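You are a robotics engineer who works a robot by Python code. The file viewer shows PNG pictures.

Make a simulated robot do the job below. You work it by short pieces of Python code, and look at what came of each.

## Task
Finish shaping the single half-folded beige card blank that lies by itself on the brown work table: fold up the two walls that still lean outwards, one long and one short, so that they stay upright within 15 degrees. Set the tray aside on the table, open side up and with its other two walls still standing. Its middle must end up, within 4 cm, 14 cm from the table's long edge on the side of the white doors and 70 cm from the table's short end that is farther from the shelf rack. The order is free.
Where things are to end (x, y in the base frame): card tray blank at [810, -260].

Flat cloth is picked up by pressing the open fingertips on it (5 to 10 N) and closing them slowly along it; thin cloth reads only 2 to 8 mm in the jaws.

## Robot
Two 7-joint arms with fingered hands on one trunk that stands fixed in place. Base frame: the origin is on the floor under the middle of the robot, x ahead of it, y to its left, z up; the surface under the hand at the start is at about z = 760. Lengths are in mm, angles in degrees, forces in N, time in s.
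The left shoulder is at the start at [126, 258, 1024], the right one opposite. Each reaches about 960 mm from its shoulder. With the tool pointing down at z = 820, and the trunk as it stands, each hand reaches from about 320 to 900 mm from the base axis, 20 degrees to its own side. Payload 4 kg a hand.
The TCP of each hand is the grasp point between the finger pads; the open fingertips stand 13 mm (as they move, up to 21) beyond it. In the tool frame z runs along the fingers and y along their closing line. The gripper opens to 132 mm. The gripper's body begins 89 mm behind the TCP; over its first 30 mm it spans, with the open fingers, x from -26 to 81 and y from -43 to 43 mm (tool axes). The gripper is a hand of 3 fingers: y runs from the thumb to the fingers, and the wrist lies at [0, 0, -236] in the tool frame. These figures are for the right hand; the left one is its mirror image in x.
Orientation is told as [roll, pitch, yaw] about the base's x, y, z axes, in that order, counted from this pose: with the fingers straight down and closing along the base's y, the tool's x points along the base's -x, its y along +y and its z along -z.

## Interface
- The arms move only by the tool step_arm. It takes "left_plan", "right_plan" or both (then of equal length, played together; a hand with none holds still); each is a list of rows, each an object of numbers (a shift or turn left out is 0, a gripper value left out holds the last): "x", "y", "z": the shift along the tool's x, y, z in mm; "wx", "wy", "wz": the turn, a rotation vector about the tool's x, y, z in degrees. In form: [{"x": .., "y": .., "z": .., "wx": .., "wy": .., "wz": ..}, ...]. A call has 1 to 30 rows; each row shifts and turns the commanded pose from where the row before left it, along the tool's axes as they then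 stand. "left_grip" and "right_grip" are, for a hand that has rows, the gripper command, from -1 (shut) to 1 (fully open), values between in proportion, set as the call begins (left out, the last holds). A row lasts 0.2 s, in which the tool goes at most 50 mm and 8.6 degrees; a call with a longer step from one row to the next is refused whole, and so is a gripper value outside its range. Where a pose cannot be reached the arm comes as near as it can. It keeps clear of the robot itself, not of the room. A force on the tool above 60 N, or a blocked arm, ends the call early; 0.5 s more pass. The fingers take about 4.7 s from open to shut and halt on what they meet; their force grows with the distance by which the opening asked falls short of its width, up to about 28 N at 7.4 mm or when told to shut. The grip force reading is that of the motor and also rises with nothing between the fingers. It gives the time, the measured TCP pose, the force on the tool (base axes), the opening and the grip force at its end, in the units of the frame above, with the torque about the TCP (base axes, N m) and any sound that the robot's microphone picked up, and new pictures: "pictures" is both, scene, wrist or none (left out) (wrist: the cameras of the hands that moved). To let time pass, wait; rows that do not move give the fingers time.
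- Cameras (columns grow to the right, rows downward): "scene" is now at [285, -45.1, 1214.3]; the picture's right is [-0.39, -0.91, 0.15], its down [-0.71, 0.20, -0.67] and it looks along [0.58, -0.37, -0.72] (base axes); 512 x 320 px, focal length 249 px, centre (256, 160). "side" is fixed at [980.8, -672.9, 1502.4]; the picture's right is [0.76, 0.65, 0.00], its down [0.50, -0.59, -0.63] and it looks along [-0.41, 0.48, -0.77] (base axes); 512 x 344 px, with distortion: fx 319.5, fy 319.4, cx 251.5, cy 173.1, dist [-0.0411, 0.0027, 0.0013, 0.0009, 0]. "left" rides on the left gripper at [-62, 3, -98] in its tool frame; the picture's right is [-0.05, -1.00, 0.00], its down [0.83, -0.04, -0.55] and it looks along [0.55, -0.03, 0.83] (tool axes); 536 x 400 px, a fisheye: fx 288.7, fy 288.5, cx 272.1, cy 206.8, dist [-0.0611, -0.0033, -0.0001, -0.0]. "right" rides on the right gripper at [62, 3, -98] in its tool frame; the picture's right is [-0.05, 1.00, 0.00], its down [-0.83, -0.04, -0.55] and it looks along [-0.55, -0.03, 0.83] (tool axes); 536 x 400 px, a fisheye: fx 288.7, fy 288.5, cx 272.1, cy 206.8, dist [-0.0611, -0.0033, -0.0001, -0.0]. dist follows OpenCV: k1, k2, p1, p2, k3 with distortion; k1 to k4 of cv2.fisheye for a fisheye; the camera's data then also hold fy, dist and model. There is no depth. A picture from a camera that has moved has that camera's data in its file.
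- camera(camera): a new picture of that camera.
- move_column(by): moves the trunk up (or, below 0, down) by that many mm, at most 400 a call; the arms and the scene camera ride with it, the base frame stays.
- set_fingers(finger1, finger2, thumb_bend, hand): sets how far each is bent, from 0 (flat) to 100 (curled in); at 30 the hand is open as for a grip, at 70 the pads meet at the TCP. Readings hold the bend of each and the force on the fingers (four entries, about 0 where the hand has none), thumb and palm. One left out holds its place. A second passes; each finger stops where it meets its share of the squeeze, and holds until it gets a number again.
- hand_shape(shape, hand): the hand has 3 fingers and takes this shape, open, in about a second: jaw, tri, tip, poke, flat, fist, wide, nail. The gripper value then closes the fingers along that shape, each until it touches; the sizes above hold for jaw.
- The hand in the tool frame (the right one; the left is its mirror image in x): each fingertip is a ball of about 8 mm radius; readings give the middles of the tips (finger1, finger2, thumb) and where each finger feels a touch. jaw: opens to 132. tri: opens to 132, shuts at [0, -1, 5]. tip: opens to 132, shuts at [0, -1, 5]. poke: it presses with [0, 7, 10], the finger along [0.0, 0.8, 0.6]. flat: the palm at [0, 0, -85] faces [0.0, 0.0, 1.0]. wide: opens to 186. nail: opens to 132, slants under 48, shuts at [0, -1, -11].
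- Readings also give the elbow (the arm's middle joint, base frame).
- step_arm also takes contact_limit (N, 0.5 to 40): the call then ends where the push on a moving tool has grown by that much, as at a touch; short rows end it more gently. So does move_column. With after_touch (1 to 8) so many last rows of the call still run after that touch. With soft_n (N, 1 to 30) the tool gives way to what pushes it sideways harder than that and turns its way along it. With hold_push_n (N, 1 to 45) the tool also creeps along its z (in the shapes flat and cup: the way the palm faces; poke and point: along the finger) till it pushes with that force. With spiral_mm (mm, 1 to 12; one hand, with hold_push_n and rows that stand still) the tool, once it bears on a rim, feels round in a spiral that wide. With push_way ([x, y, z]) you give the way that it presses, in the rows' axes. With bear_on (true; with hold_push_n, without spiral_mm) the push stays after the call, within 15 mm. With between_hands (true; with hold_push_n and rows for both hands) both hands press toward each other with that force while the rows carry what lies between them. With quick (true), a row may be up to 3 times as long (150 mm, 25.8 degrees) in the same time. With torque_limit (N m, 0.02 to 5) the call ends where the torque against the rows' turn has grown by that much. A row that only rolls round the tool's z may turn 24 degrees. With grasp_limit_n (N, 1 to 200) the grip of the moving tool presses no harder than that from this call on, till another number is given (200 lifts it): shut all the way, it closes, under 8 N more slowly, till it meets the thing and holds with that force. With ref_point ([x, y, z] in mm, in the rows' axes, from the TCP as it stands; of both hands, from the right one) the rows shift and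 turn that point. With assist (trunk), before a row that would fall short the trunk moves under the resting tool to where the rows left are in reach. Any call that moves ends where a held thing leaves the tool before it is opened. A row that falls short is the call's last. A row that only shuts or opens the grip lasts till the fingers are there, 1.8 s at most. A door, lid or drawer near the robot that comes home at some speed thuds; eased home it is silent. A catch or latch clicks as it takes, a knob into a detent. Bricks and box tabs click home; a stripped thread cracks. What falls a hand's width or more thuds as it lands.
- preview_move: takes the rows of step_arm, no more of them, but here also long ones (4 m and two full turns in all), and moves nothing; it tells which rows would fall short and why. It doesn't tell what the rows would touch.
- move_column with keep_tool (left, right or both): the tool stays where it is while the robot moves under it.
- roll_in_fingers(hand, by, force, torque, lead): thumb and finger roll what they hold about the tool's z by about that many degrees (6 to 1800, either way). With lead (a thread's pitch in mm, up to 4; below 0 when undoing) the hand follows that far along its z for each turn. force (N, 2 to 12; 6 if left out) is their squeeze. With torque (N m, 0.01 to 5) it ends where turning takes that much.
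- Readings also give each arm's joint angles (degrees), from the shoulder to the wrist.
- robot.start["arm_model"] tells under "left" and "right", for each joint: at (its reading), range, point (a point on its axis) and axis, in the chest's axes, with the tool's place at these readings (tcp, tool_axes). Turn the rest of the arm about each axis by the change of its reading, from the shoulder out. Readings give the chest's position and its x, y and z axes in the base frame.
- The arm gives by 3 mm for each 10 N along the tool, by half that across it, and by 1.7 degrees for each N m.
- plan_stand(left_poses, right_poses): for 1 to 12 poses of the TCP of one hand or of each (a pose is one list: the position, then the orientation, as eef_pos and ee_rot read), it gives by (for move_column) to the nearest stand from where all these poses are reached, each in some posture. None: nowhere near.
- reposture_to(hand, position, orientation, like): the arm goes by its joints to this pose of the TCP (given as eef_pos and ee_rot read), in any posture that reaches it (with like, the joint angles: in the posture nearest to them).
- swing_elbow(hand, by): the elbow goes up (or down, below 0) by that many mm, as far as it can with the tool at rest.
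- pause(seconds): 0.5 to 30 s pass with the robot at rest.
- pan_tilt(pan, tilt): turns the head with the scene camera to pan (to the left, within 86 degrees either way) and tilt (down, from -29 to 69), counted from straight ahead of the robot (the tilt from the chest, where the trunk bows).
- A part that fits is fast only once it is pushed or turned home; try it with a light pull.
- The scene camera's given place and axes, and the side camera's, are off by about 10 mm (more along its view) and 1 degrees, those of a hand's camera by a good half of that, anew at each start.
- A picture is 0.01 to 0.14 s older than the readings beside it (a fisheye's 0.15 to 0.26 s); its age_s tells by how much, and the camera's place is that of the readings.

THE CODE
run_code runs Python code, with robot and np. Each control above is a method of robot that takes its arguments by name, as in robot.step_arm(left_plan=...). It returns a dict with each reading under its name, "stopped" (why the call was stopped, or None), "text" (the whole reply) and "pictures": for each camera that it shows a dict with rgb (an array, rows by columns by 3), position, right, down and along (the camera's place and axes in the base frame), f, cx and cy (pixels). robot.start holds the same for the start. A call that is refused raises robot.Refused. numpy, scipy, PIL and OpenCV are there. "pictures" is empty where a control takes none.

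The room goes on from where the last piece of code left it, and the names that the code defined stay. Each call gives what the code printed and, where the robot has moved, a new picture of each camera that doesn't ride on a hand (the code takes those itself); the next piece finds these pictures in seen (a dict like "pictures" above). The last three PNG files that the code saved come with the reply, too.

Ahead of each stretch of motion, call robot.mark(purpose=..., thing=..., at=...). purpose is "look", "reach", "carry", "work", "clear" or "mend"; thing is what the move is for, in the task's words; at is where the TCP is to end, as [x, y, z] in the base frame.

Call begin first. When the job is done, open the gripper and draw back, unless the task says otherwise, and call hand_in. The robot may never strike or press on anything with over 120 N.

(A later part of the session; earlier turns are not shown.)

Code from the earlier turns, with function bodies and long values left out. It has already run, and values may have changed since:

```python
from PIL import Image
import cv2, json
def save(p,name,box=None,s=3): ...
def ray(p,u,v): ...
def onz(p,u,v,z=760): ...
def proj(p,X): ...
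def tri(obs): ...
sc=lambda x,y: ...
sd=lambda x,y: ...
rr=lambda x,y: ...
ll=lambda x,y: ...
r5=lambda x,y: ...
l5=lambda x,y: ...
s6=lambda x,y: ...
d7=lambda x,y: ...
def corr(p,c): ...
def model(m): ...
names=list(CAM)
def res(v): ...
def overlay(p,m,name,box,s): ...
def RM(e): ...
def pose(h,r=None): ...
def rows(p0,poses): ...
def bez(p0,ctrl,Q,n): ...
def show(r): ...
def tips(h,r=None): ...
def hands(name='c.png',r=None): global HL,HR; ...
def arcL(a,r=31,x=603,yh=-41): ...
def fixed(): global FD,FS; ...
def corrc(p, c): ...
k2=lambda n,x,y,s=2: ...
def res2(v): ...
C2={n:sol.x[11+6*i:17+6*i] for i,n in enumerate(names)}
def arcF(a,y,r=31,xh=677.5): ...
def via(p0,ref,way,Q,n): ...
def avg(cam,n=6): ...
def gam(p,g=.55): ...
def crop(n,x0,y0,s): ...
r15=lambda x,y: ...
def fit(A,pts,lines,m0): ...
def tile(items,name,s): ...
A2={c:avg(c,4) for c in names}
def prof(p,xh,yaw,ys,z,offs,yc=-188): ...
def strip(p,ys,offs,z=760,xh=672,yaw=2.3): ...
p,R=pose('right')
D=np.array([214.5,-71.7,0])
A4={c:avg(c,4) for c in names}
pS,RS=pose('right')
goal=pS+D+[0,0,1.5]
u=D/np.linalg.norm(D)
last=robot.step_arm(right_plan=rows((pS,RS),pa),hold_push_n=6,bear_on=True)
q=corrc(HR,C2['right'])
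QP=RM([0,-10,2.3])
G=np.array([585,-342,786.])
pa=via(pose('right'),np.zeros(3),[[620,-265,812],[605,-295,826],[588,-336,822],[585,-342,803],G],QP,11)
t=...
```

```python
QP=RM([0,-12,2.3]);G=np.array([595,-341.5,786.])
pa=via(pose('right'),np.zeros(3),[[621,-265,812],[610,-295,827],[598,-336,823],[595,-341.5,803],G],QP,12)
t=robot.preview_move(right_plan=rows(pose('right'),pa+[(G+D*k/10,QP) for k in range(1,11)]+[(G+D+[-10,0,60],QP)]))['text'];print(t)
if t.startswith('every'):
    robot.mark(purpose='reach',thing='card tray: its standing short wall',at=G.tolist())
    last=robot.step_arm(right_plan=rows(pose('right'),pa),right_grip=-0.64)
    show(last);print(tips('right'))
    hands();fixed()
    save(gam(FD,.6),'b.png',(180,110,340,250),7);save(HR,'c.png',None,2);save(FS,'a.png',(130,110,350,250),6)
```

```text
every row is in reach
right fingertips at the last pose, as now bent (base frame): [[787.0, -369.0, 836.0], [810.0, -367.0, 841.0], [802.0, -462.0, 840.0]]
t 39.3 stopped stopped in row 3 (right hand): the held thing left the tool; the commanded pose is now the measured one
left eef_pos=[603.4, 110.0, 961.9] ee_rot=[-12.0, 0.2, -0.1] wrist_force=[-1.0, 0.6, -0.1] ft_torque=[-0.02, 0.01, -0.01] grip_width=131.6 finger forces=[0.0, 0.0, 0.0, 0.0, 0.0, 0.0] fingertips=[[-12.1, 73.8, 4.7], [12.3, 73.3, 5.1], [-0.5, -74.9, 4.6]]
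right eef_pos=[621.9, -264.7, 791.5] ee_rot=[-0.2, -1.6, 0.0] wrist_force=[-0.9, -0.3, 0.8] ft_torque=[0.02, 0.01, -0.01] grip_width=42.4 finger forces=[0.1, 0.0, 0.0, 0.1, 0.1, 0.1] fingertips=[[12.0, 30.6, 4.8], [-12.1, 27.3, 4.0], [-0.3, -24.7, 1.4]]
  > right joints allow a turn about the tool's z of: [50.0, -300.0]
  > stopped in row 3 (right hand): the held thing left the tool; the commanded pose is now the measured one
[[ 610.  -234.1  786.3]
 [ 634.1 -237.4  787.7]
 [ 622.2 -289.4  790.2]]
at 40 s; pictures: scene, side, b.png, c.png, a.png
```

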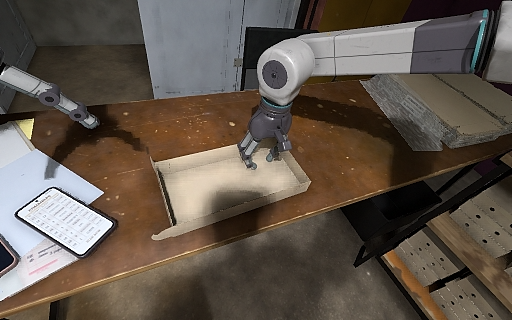

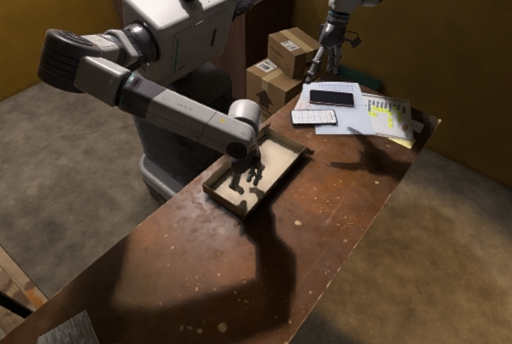

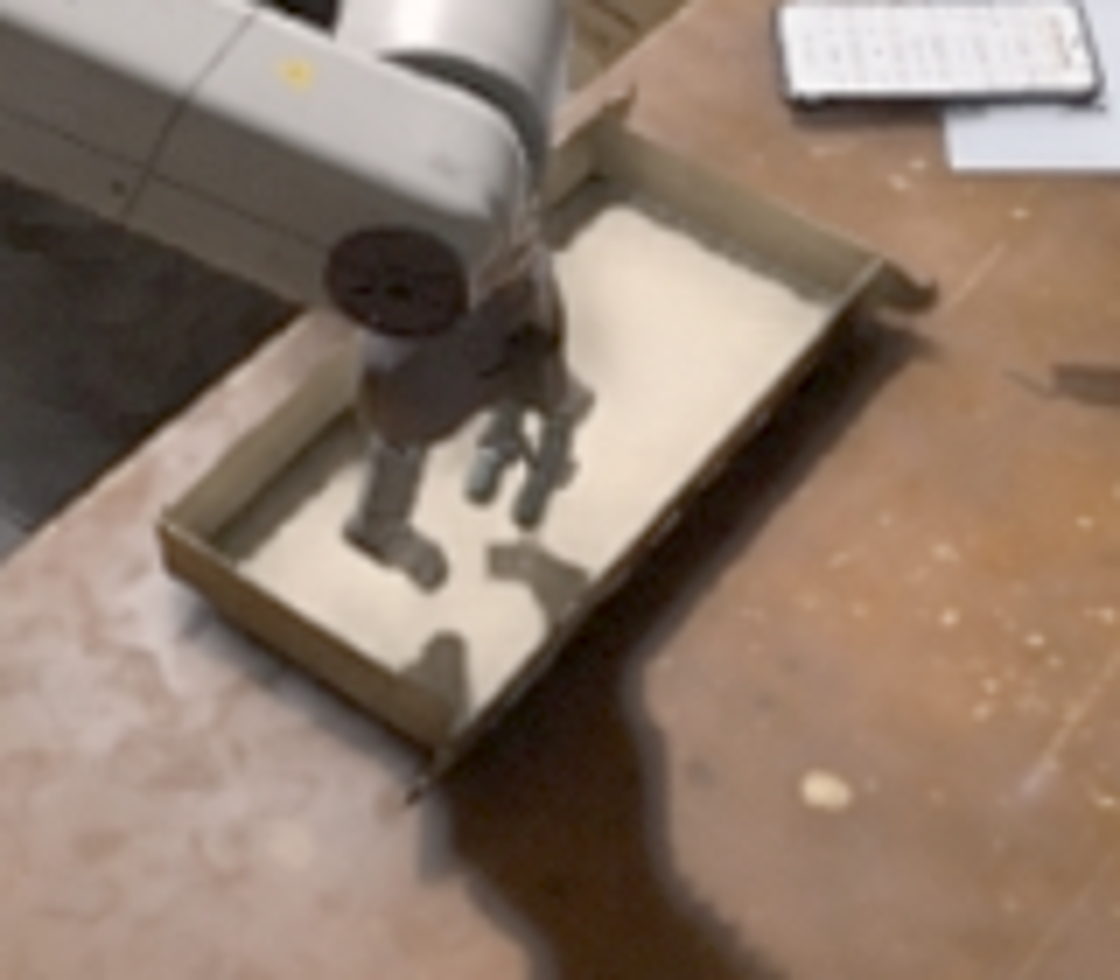

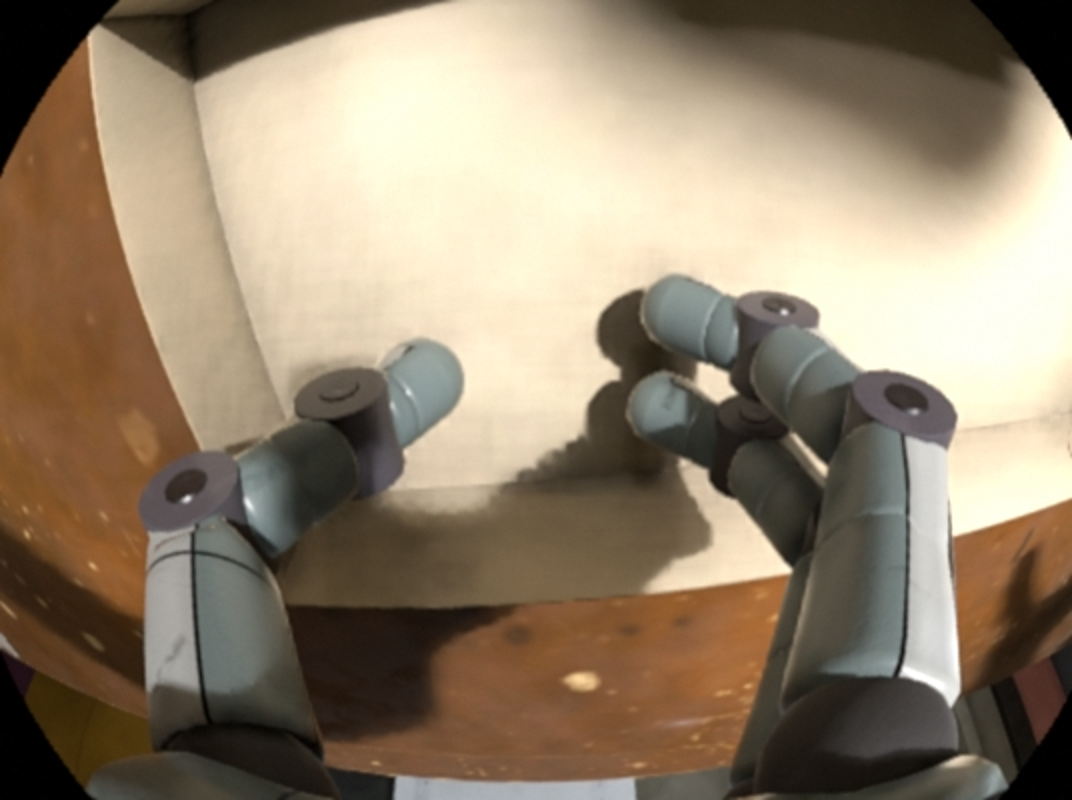

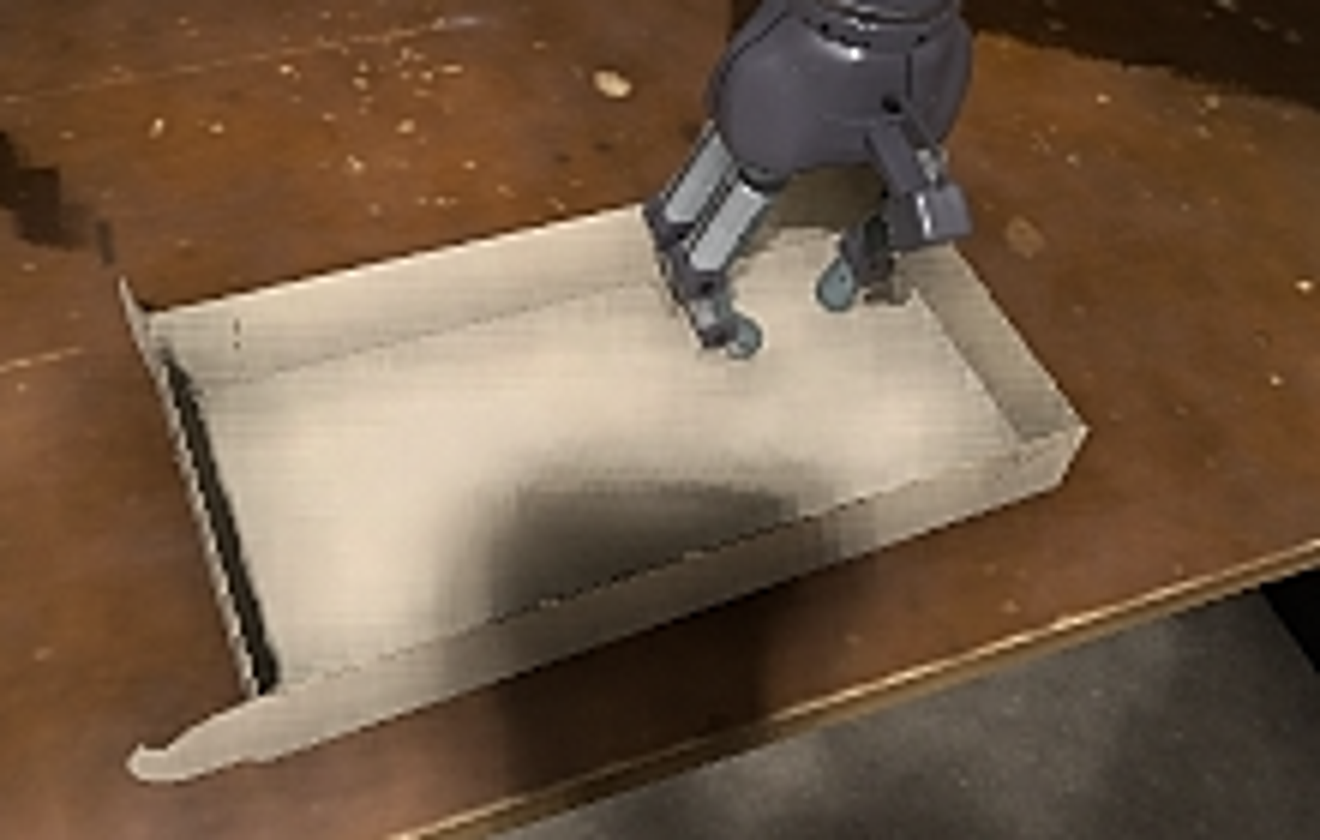

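```python
pa=via(pose('right'),np.zeros(3),[[620,-272,816],[610,-302,828],[598,-337,823],[595,-341.5,803],G],QP,10)
robot.mark(purpose='reach',thing='card tray: its standing short wall',at=G.tolist())
last=robot.step_arm(right_plan=rows(pose('right'),pa),right_grip=-0.6)
show(last);print(tips('right'))
hands();fixed()
save(gam(FD,.6),'b.png',(180,110,340,250),7);save(HR,'c.png',None,2)
```

```text
t 42.1 stopped None
left eef_pos=[603.0, 109.3, 962.6] ee_rot=[-12.0, 0.2, -0.1] wrist_force=[-0.4, 0.5, 0.4] ft_torque=[0.0, -0.02, 0.0] grip_width=131.6 finger forces=[0.1, 0.0, 0.0, 0.0, 0.1, 0.0] fingertips=[[-12.1, 73.8, 4.7], [12.3, 73.3, 5.1], [-0.5, -74.9, 4.6]]
right eef_pos=[595.0, -342.7, 787.0] ee_rot=[0.0, -11.9, 2.2] wrist_force=[-0.3, 0.7, -0.5] ft_torque=[-0.02, -0.02, -0.02] grip_width=26.1 finger forces=[0.0, 0.0, 0.0, 0.0, 0.1, 0.1] fingertips=[[12.1, 21.5, 4.1], [-11.9, 20.5, 5.5], [-0.6, -23.4, 4.0]]
  > right joints allow a turn about the tool's z of: [70.0, -290.0]
[[ 583.2 -321.6  780.5]
 [ 607.  -321.7  784.1]
 [ 597.3 -366.   783.2]]
at 42 s; pictures: scene, side, b.png, c.png
```

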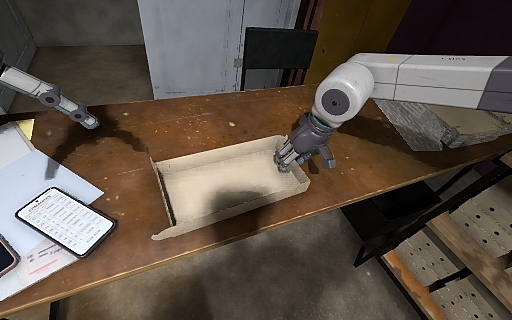

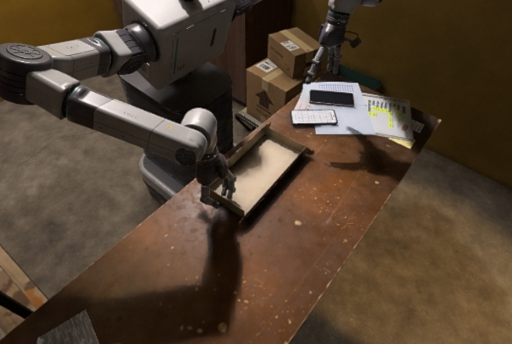

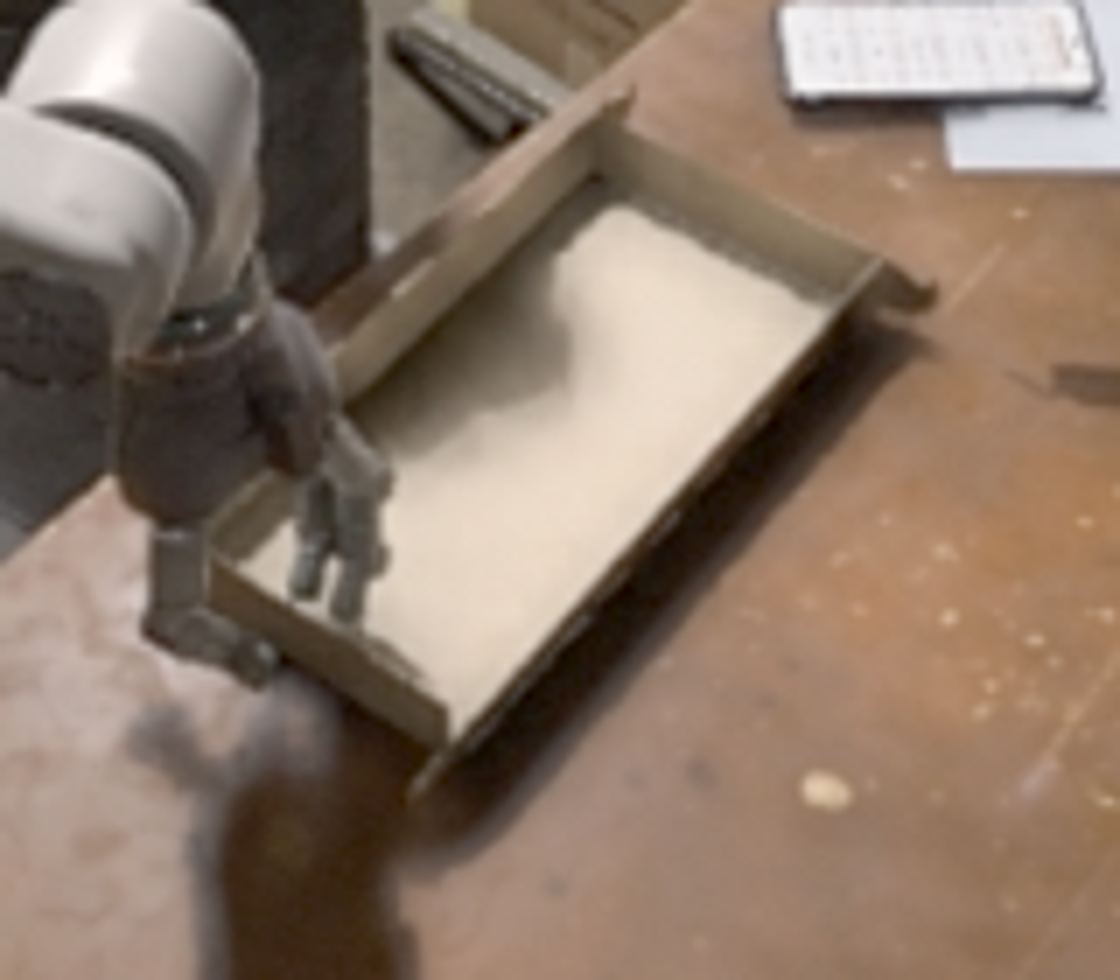

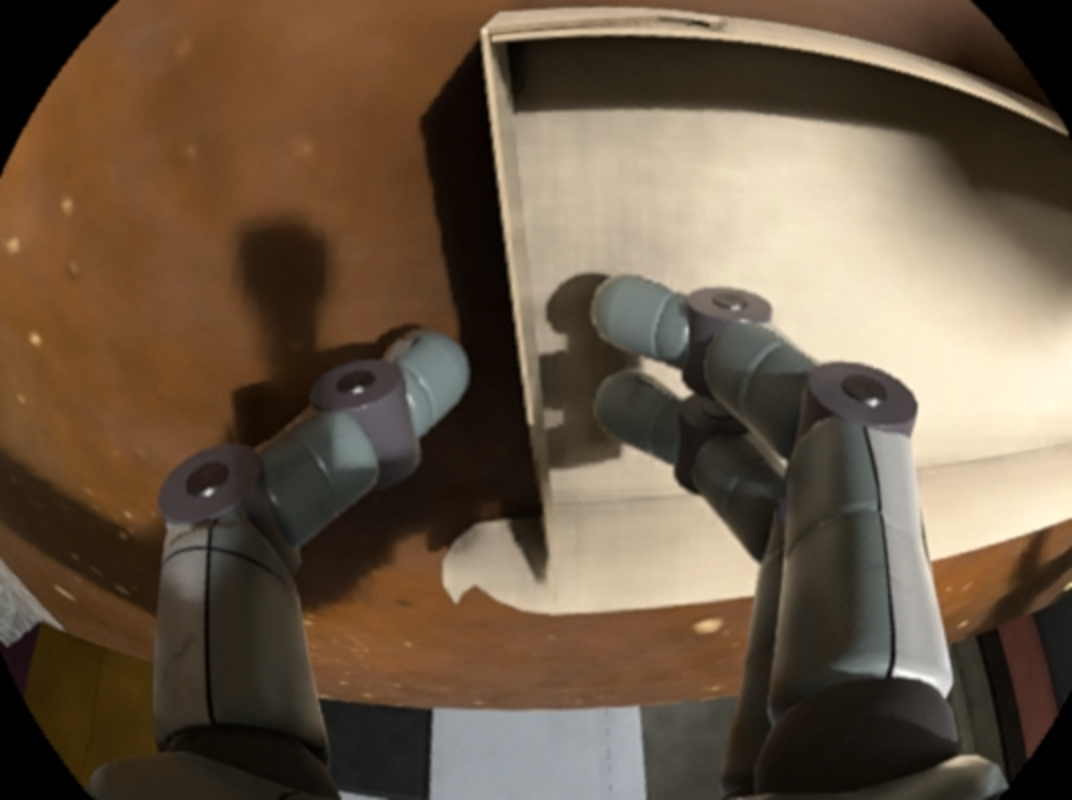

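```python
HRg=HR
robot.mark(purpose='reach',thing='card tray: pinch its standing short wall',at=G.tolist())
last=robot.step_arm(right_plan=[dict(z=0)],right_grip=-1,grasp_limit_n=9)
show(last);print(last['right_grasp_force'])
hands();save(HR,'c.png',None,2)
```

```text
t 43.6 stopped None
left eef_pos=[603.0, 109.4, 962.5] ee_rot=[-12.0, 0.2, -0.1] wrist_force=[-0.8, -0.3, 0.3] ft_torque=[-0.02, 0.0, 0.0] grip_width=131.6 finger forces=[0.1, 0.1, 0.0, 0.0, 0.0, 0.1] fingertips=[[-12.1, 73.8, 4.7], [12.3, 73.3, 5.1], [-0.5, -74.9, 4.6]]
right eef_pos=[594.9, -342.6, 787.1] ee_rot=[0.0, -11.9, 2.2] wrist_force=[-0.5, 0.9, 0.3] ft_torque=[0.0, -0.04, 0.02] grip_width=0.1 finger forces=[1.4, 2.3, 0.0, 0.1, 3.6, 0.0] fingertips=[[12.6, 6.6, 5.0], [-12.0, 7.4, 5.5], [0.2, -8.3, 3.4]]
  > left_mean force: [0.29, -0.03, -0.04]
  > right_mean force: [-0.22, 0.17, 0.3]
  > right_touch: [[10.7, -0.2, 5.2], [-11.4, 0.8, 5.2], [0.0, 0.3, 4.4]]
  > right joints allow a turn about the tool's z of: [70.0, -290.0]
8.2
at 44 s; pictures: scene, side, c.png
```

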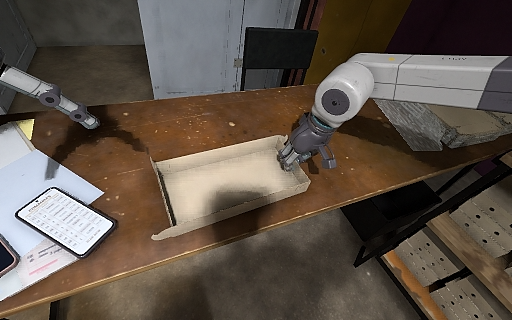

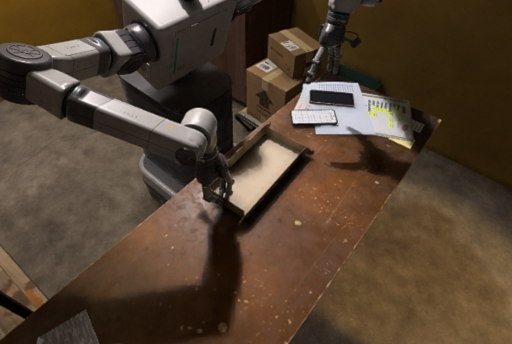

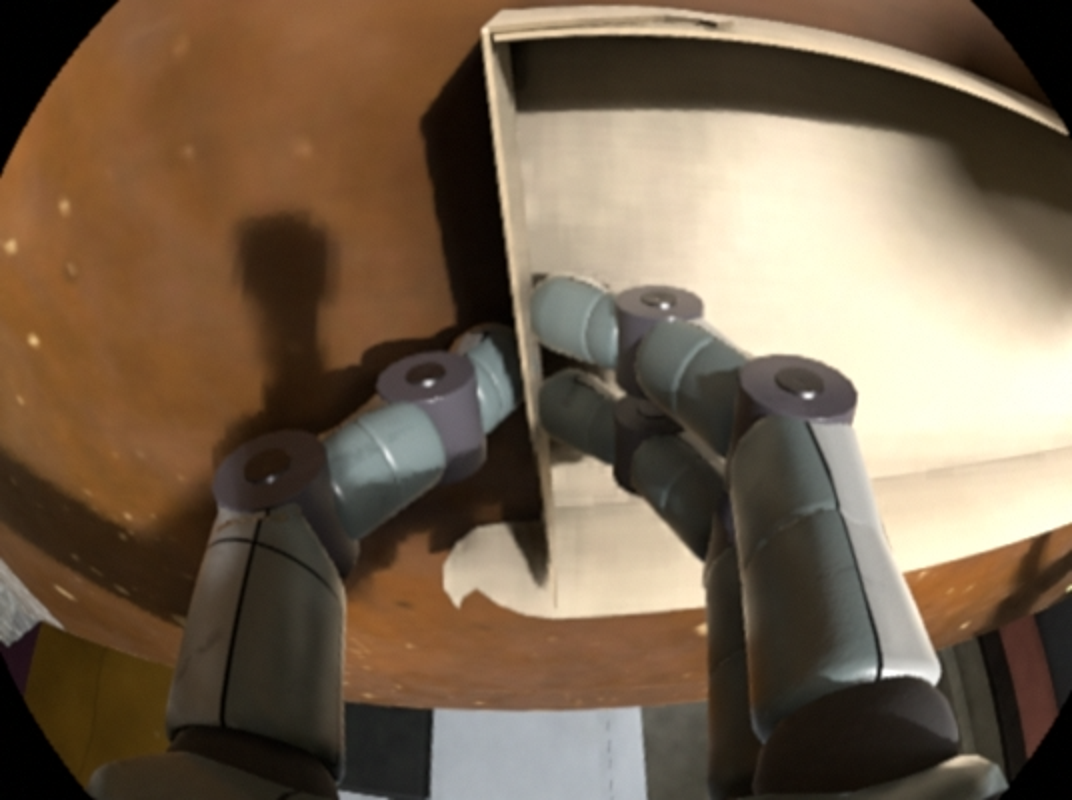

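```python
pG,RG=pose('right');goal=pG+D
robot.mark(purpose='carry',thing='card tray: slide to its place',at=goal.tolist())
pa=bez((pG,RG),[pG+D*.6+[0,0,1]],RG,12)
last=robot.step_arm(right_plan=rows((pG,RG),pa),right_grip=-1,grasp_limit_n=20)
show(last);print(last['right_grasp_force'])
hands();fixed();save(HR,'c.png',None,2)
m=np.array([595.5+D[0]*.6,-188.3+D[1]*.6,2.3,152.8,305,39,0,11,1,0,760])
overlay(corrc(FS,C2['scene']),m,'a.png',(130,80,350,220),6);overlay(gam(corrc(FD,C2['side']),.6),m,'b.png',(190,120,370,280),6)
```

```text
t 46.7 stopped None
left eef_pos=[603.0, 109.4, 962.6] ee_rot=[-12.0, 0.2, -0.1] wrist_force=[-0.8, 0.0, 0.5] ft_torque=[0.01, -0.02, -0.03] grip_width=131.6 finger forces=[0.0, 0.0, 0.1, 0.0, 0.0, 0.1] fingertips=[[-12.1, 73.8, 4.7], [12.3, 73.3, 5.1], [-0.5, -74.9, 4.6]]
right eef_pos=[723.0, -385.3, 788.7] ee_rot=[0.1, -11.8, 2.2] wrist_force=[-0.9, 0.0, -1.0] ft_torque=[0.01, -0.04, 0.0] grip_width=0.1 finger forces=[8.1, 9.3, 0.0, 0.0, 17.3, 0.0] fingertips=[[11.4, 5.3, 4.0], [-12.5, 6.5, 4.8], [0.6, -6.3, 3.0]]
  > right_touch: [[10.8, 0.7, 4.4], [-12.1, 1.0, 5.2], [-0.4, 0.1, 3.3]]
  > right joints allow a turn about the tool's z of: [80.0, -270.0]
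20.7
at 47 s; pictures: scene, side, c.png, a.png, b.png
```

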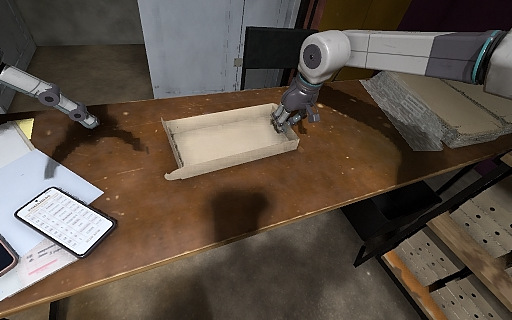

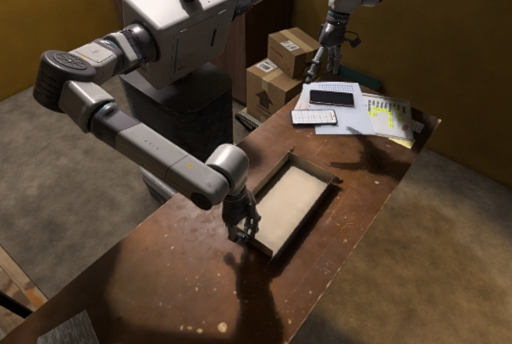

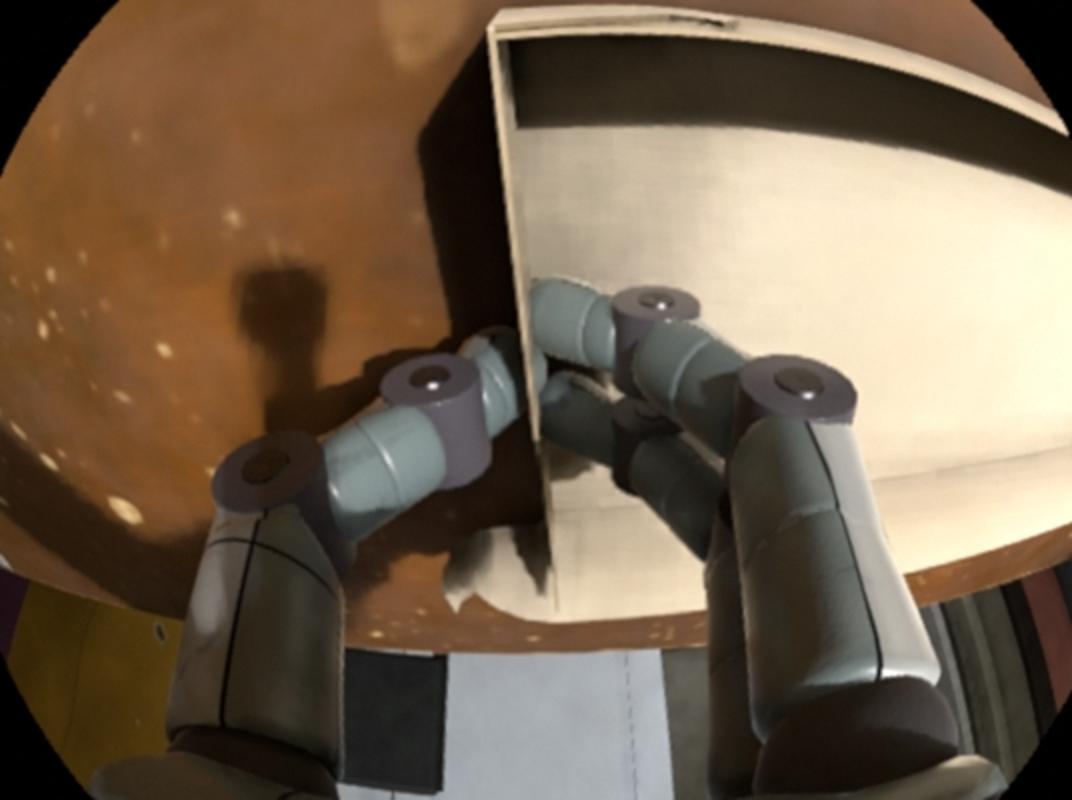

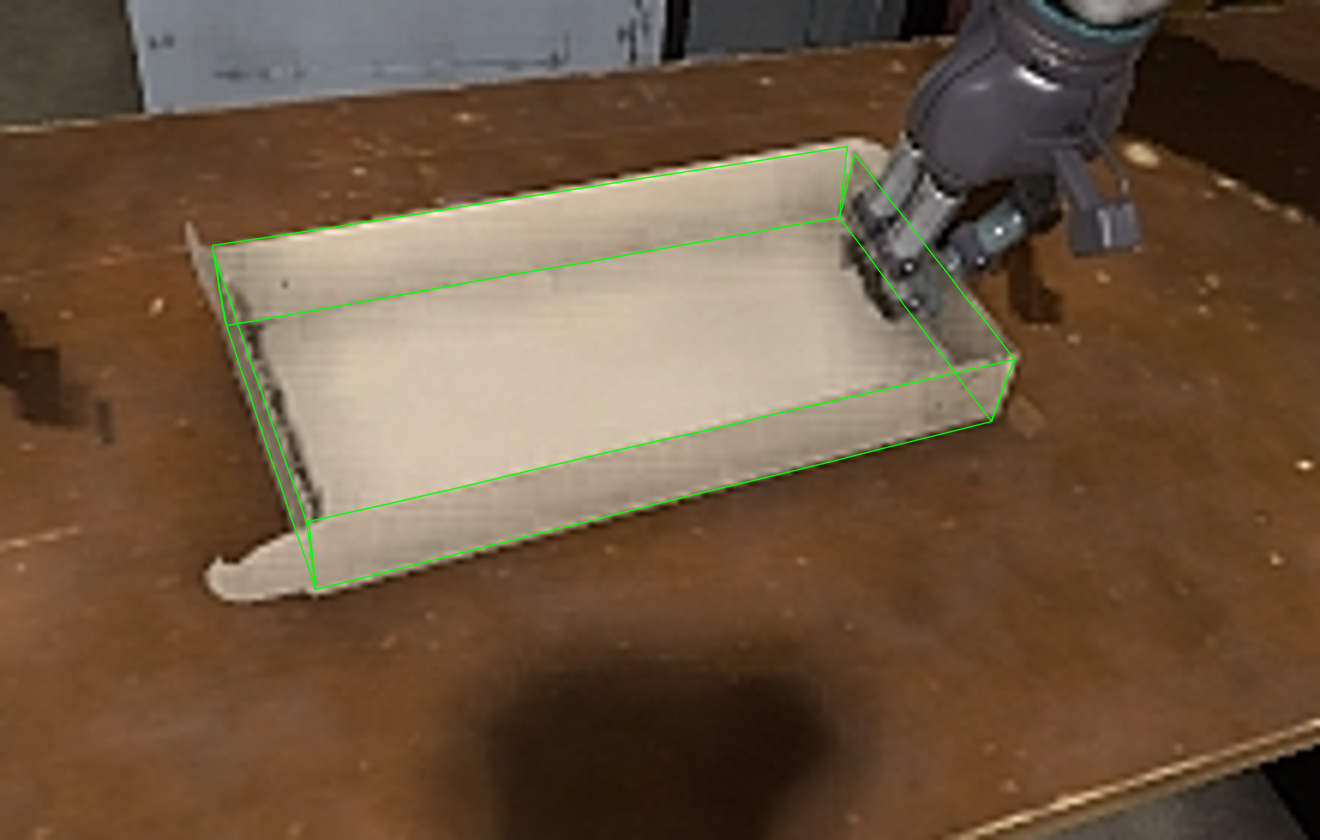

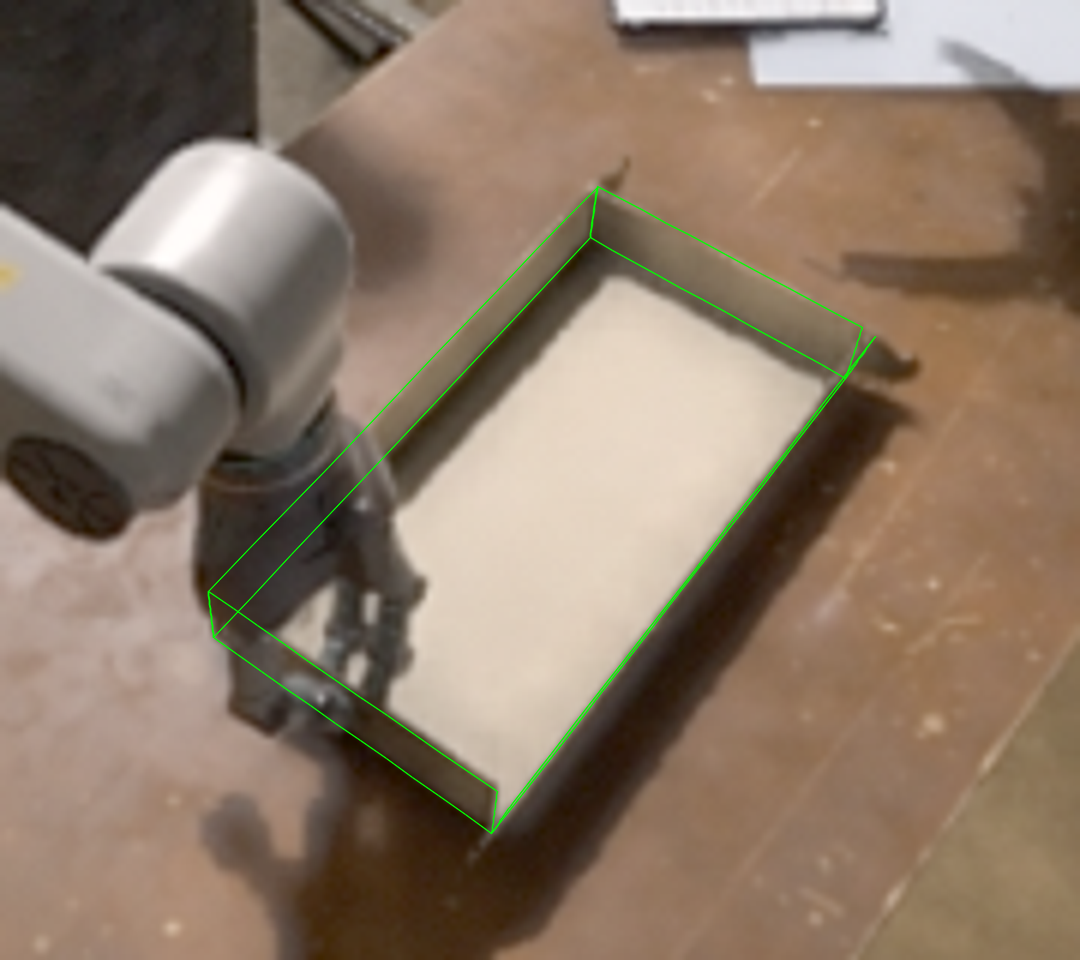

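```python
pa=bez(pose('right'),[goal],RG,8)
last=robot.step_arm(right_plan=rows(pose('right'),pa))
show(last)
p,R=pose('right')
if last['stopped'] is None and np.linalg.norm(p-goal)<8:
    pa=bez((p,R),[p+[0,0,90],p+[-30,0,140],[600,-430,950]],RM([0,-8,0]),12)
    t=robot.preview_move(right_plan=rows((p,R),pa))['text'];print(t)
    if t.startswith('every'):
        robot.mark(purpose='clear',thing='card tray',at=pa[-1][0].tolist())
        last=robot.step_arm(right_plan=rows((p,R),[(p,R)]*4+pa),right_grip=1)
        show(last)
A5={c:avg(c,4) for c in names}
m=np.array([810,-260,2.3,152.8,305,39,0,11,1,0,760])
overlay(corrc(A5['scene'],C2['scene']),m,'a.png',(140,70,320,180),7);overlay(gam(corrc(A5['side'],C2['side']),.6),m,'b.png',(230,160,390,320),6)
save(A5['right'],'c.png',None,2)
```

```text
t 48.6 stopped None
left eef_pos=[603.2, 109.4, 962.5] ee_rot=[-12.0, 0.2, -0.1] wrist_force=[0.2, 0.2, 0.7] ft_torque=[0.0, 0.02, 0.02] grip_width=131.6 finger forces=[0.0, 0.0, 0.1, 0.0, 0.0, 0.0] fingertips=[[-12.1, 73.8, 4.7], [12.3, 73.3, 5.1], [-0.5, -74.9, 4.6]]
right eef_pos=[809.8, -414.3, 788.1] ee_rot=[0.0, -11.9, 2.3] wrist_force=[0.6, -0.8, 0.6] ft_torque=[-0.02, 0.0, 0.03] grip_width=0.1 finger forces=[8.4, 9.7, 0.0, 0.1, 18.4, 0.1] fingertips=[[11.4, 5.3, 4.0], [-11.3, 5.8, 3.9], [0.6, -6.3, 3.0]]
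  > right_touch: [[11.0, 0.1, 4.7], [-11.3, 1.0, 3.3], [-0.5, 0.9, 3.0]]
  > right joints allow a turn about the tool's z of: [90.0, -260.0]
every row is in reach
right fingertips at the last pose, as now bent (base frame): [[588.0, -423.0, 942.0], [612.0, -423.0, 946.0], [599.0, -435.0, 945.0]]
t 54.3 stopped None
left eef_pos=[603.3, 109.2, 962.5] ee_rot=[-12.0, 0.2, -0.1] wrist_force=[-0.3, -0.4, -0.6] ft_torque=[0.02, -0.03, 0.0] grip_width=131.6 finger forces=[0.1, 0.0, 0.0, 0.0, 0.1, 0.0] fingertips=[[-12.1, 73.8, 4.7], [12.3, 73.3, 5.1], [-0.5, -74.9, 4.6]]
right eef_pos=[598.0, -430.8, 949.1] ee_rot=[-0.1, -8.6, 0.3] wrist_force=[0.5, -0.9, 0.1] ft_torque=[0.01, 0.02, 0.0] grip_width=131.1 finger forces=[0.1, 0.0, 0.0, 0.1, 0.1, 0.1] fingertips=[[11.8, 74.1, 5.4], [-12.3, 73.8, 5.0], [0.1, -75.6, 4.0]]
  > right joints allow a turn about the tool's z of: [70.0, -280.0]
at 54 s; pictures: scene, side, a.png, b.png, c.png
```

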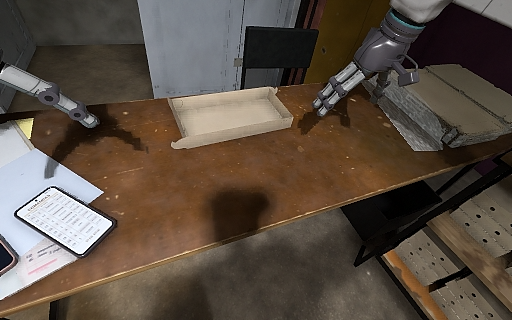

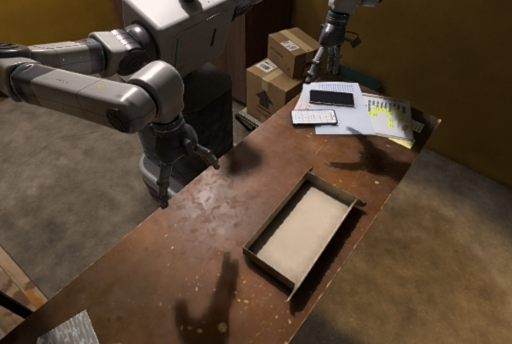

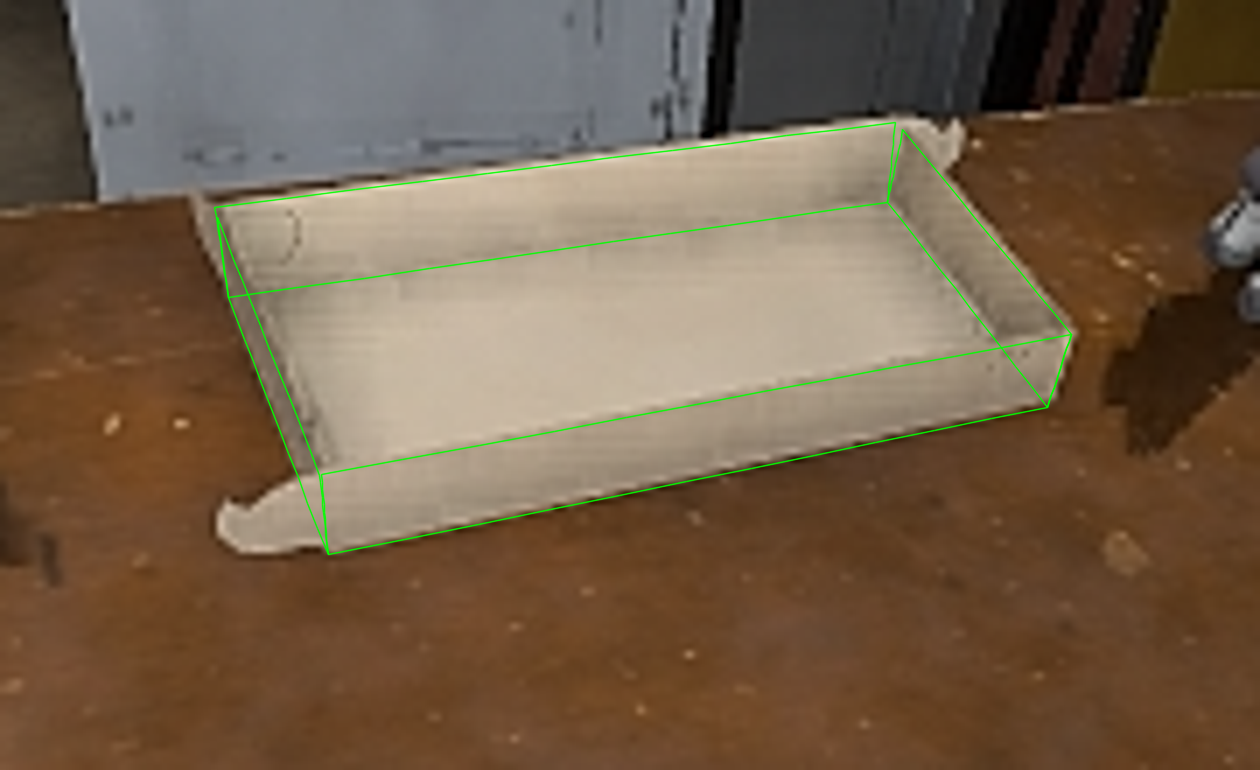

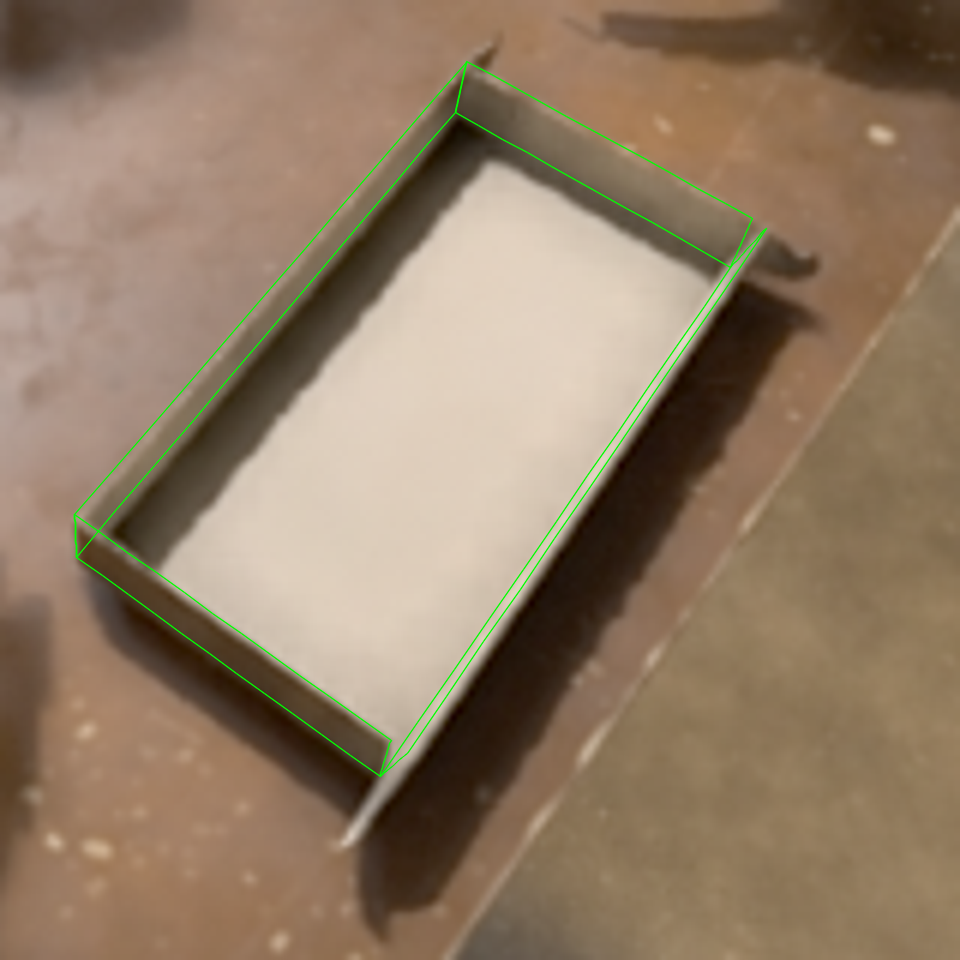

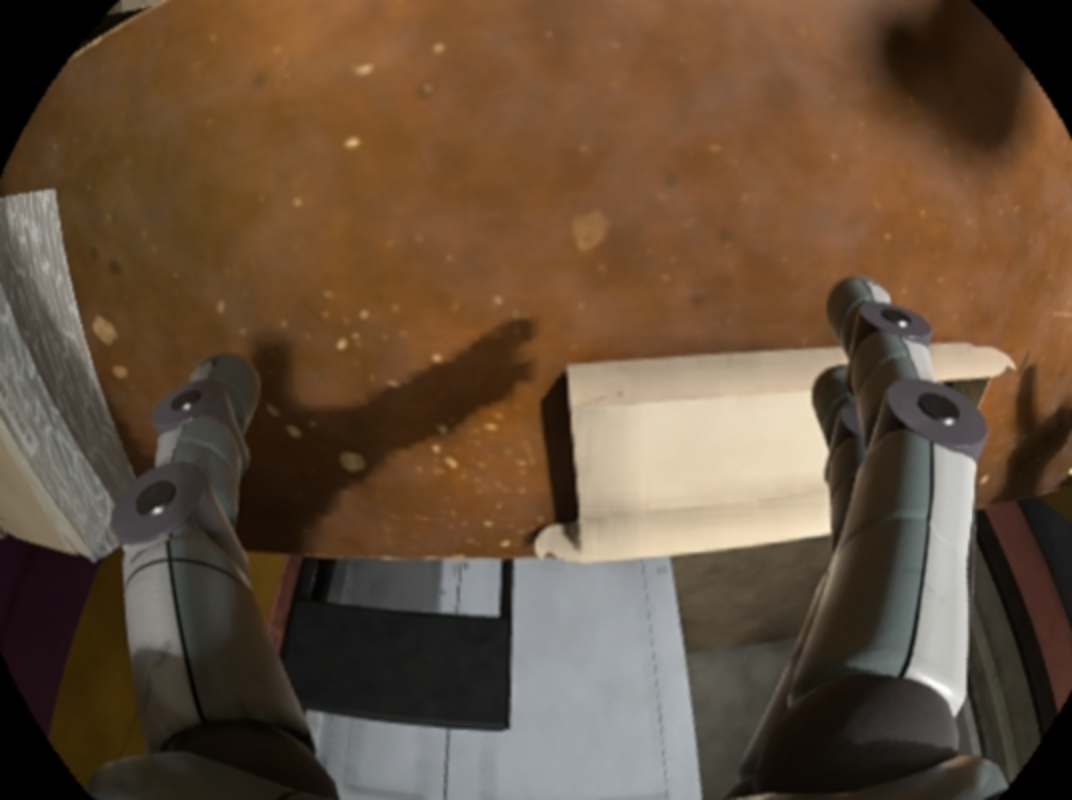

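```python
def rect(p,c,yaw,z=799,s=5):
    xs=np.arange(-95,105,1/s);ys=np.arange(-175,-60,1/s);X,Y=np.meshgrid(xs,ys);a=np.radians(yaw)
    W=np.stack([c[0]+X*np.cos(a)-Y*np.sin(a),c[1]+X*np.sin(a)+Y*np.cos(a),0*X+z],-1).reshape(-1,3)
    q=proj(p,W).reshape(*X.shape,2).astype(np.float32)
    im=cv2.remap(np.array(gam(p,.55)['rgb'],np.float32),q[...,0],q[...,1],cv2.INTER_CUBIC).clip(0,255).astype(np.uint8)
    for k in range(-90,101,10): cv2.line(im,((k+95)*s,0),((k+95)*s,12),(0,255,0))
    return im
cs=lambda B:corrc(B['side'],C2['side'])
Image.fromarray(np.vstack([rect(cs(A2),(595.5,-188.3),2.3)[:400],rect(cs(A4),(595.5,-188.3),2.3)[:400],rect(cs(A5),(812,-261),2.6)[:400]])).save('a.png')
save(gam(A5['side'],.6),'b.png',(230,160,390,320),7);save(A5['right'],'c.png',(255,160,435,295),7)
q=cs(A5);d6=crop('side',230,160,6)
T=[onz(q,*d6(*a)[1:],799) for a in ((79,517),(391,744),(468,67),(752,220))]
print(T,np.mean(T,0),'far edge',onz(q,*d6(650,658)[1:]),'left end',onz(q,440,120))
```

```text
[array([ 742.1, -415.2,  799. ]), array([ 893.5, -410.5,  799. ]), array([ 730.2, -112.7,  799. ]), array([ 880.8, -105. ,  799. ])] [ 811.6 -260.8  799. ] far edge [ 949.6 -298.3  760. ] left end [951.  431.3 760. ]
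at 54 s; pictures: a.png, b.png, c.png
```

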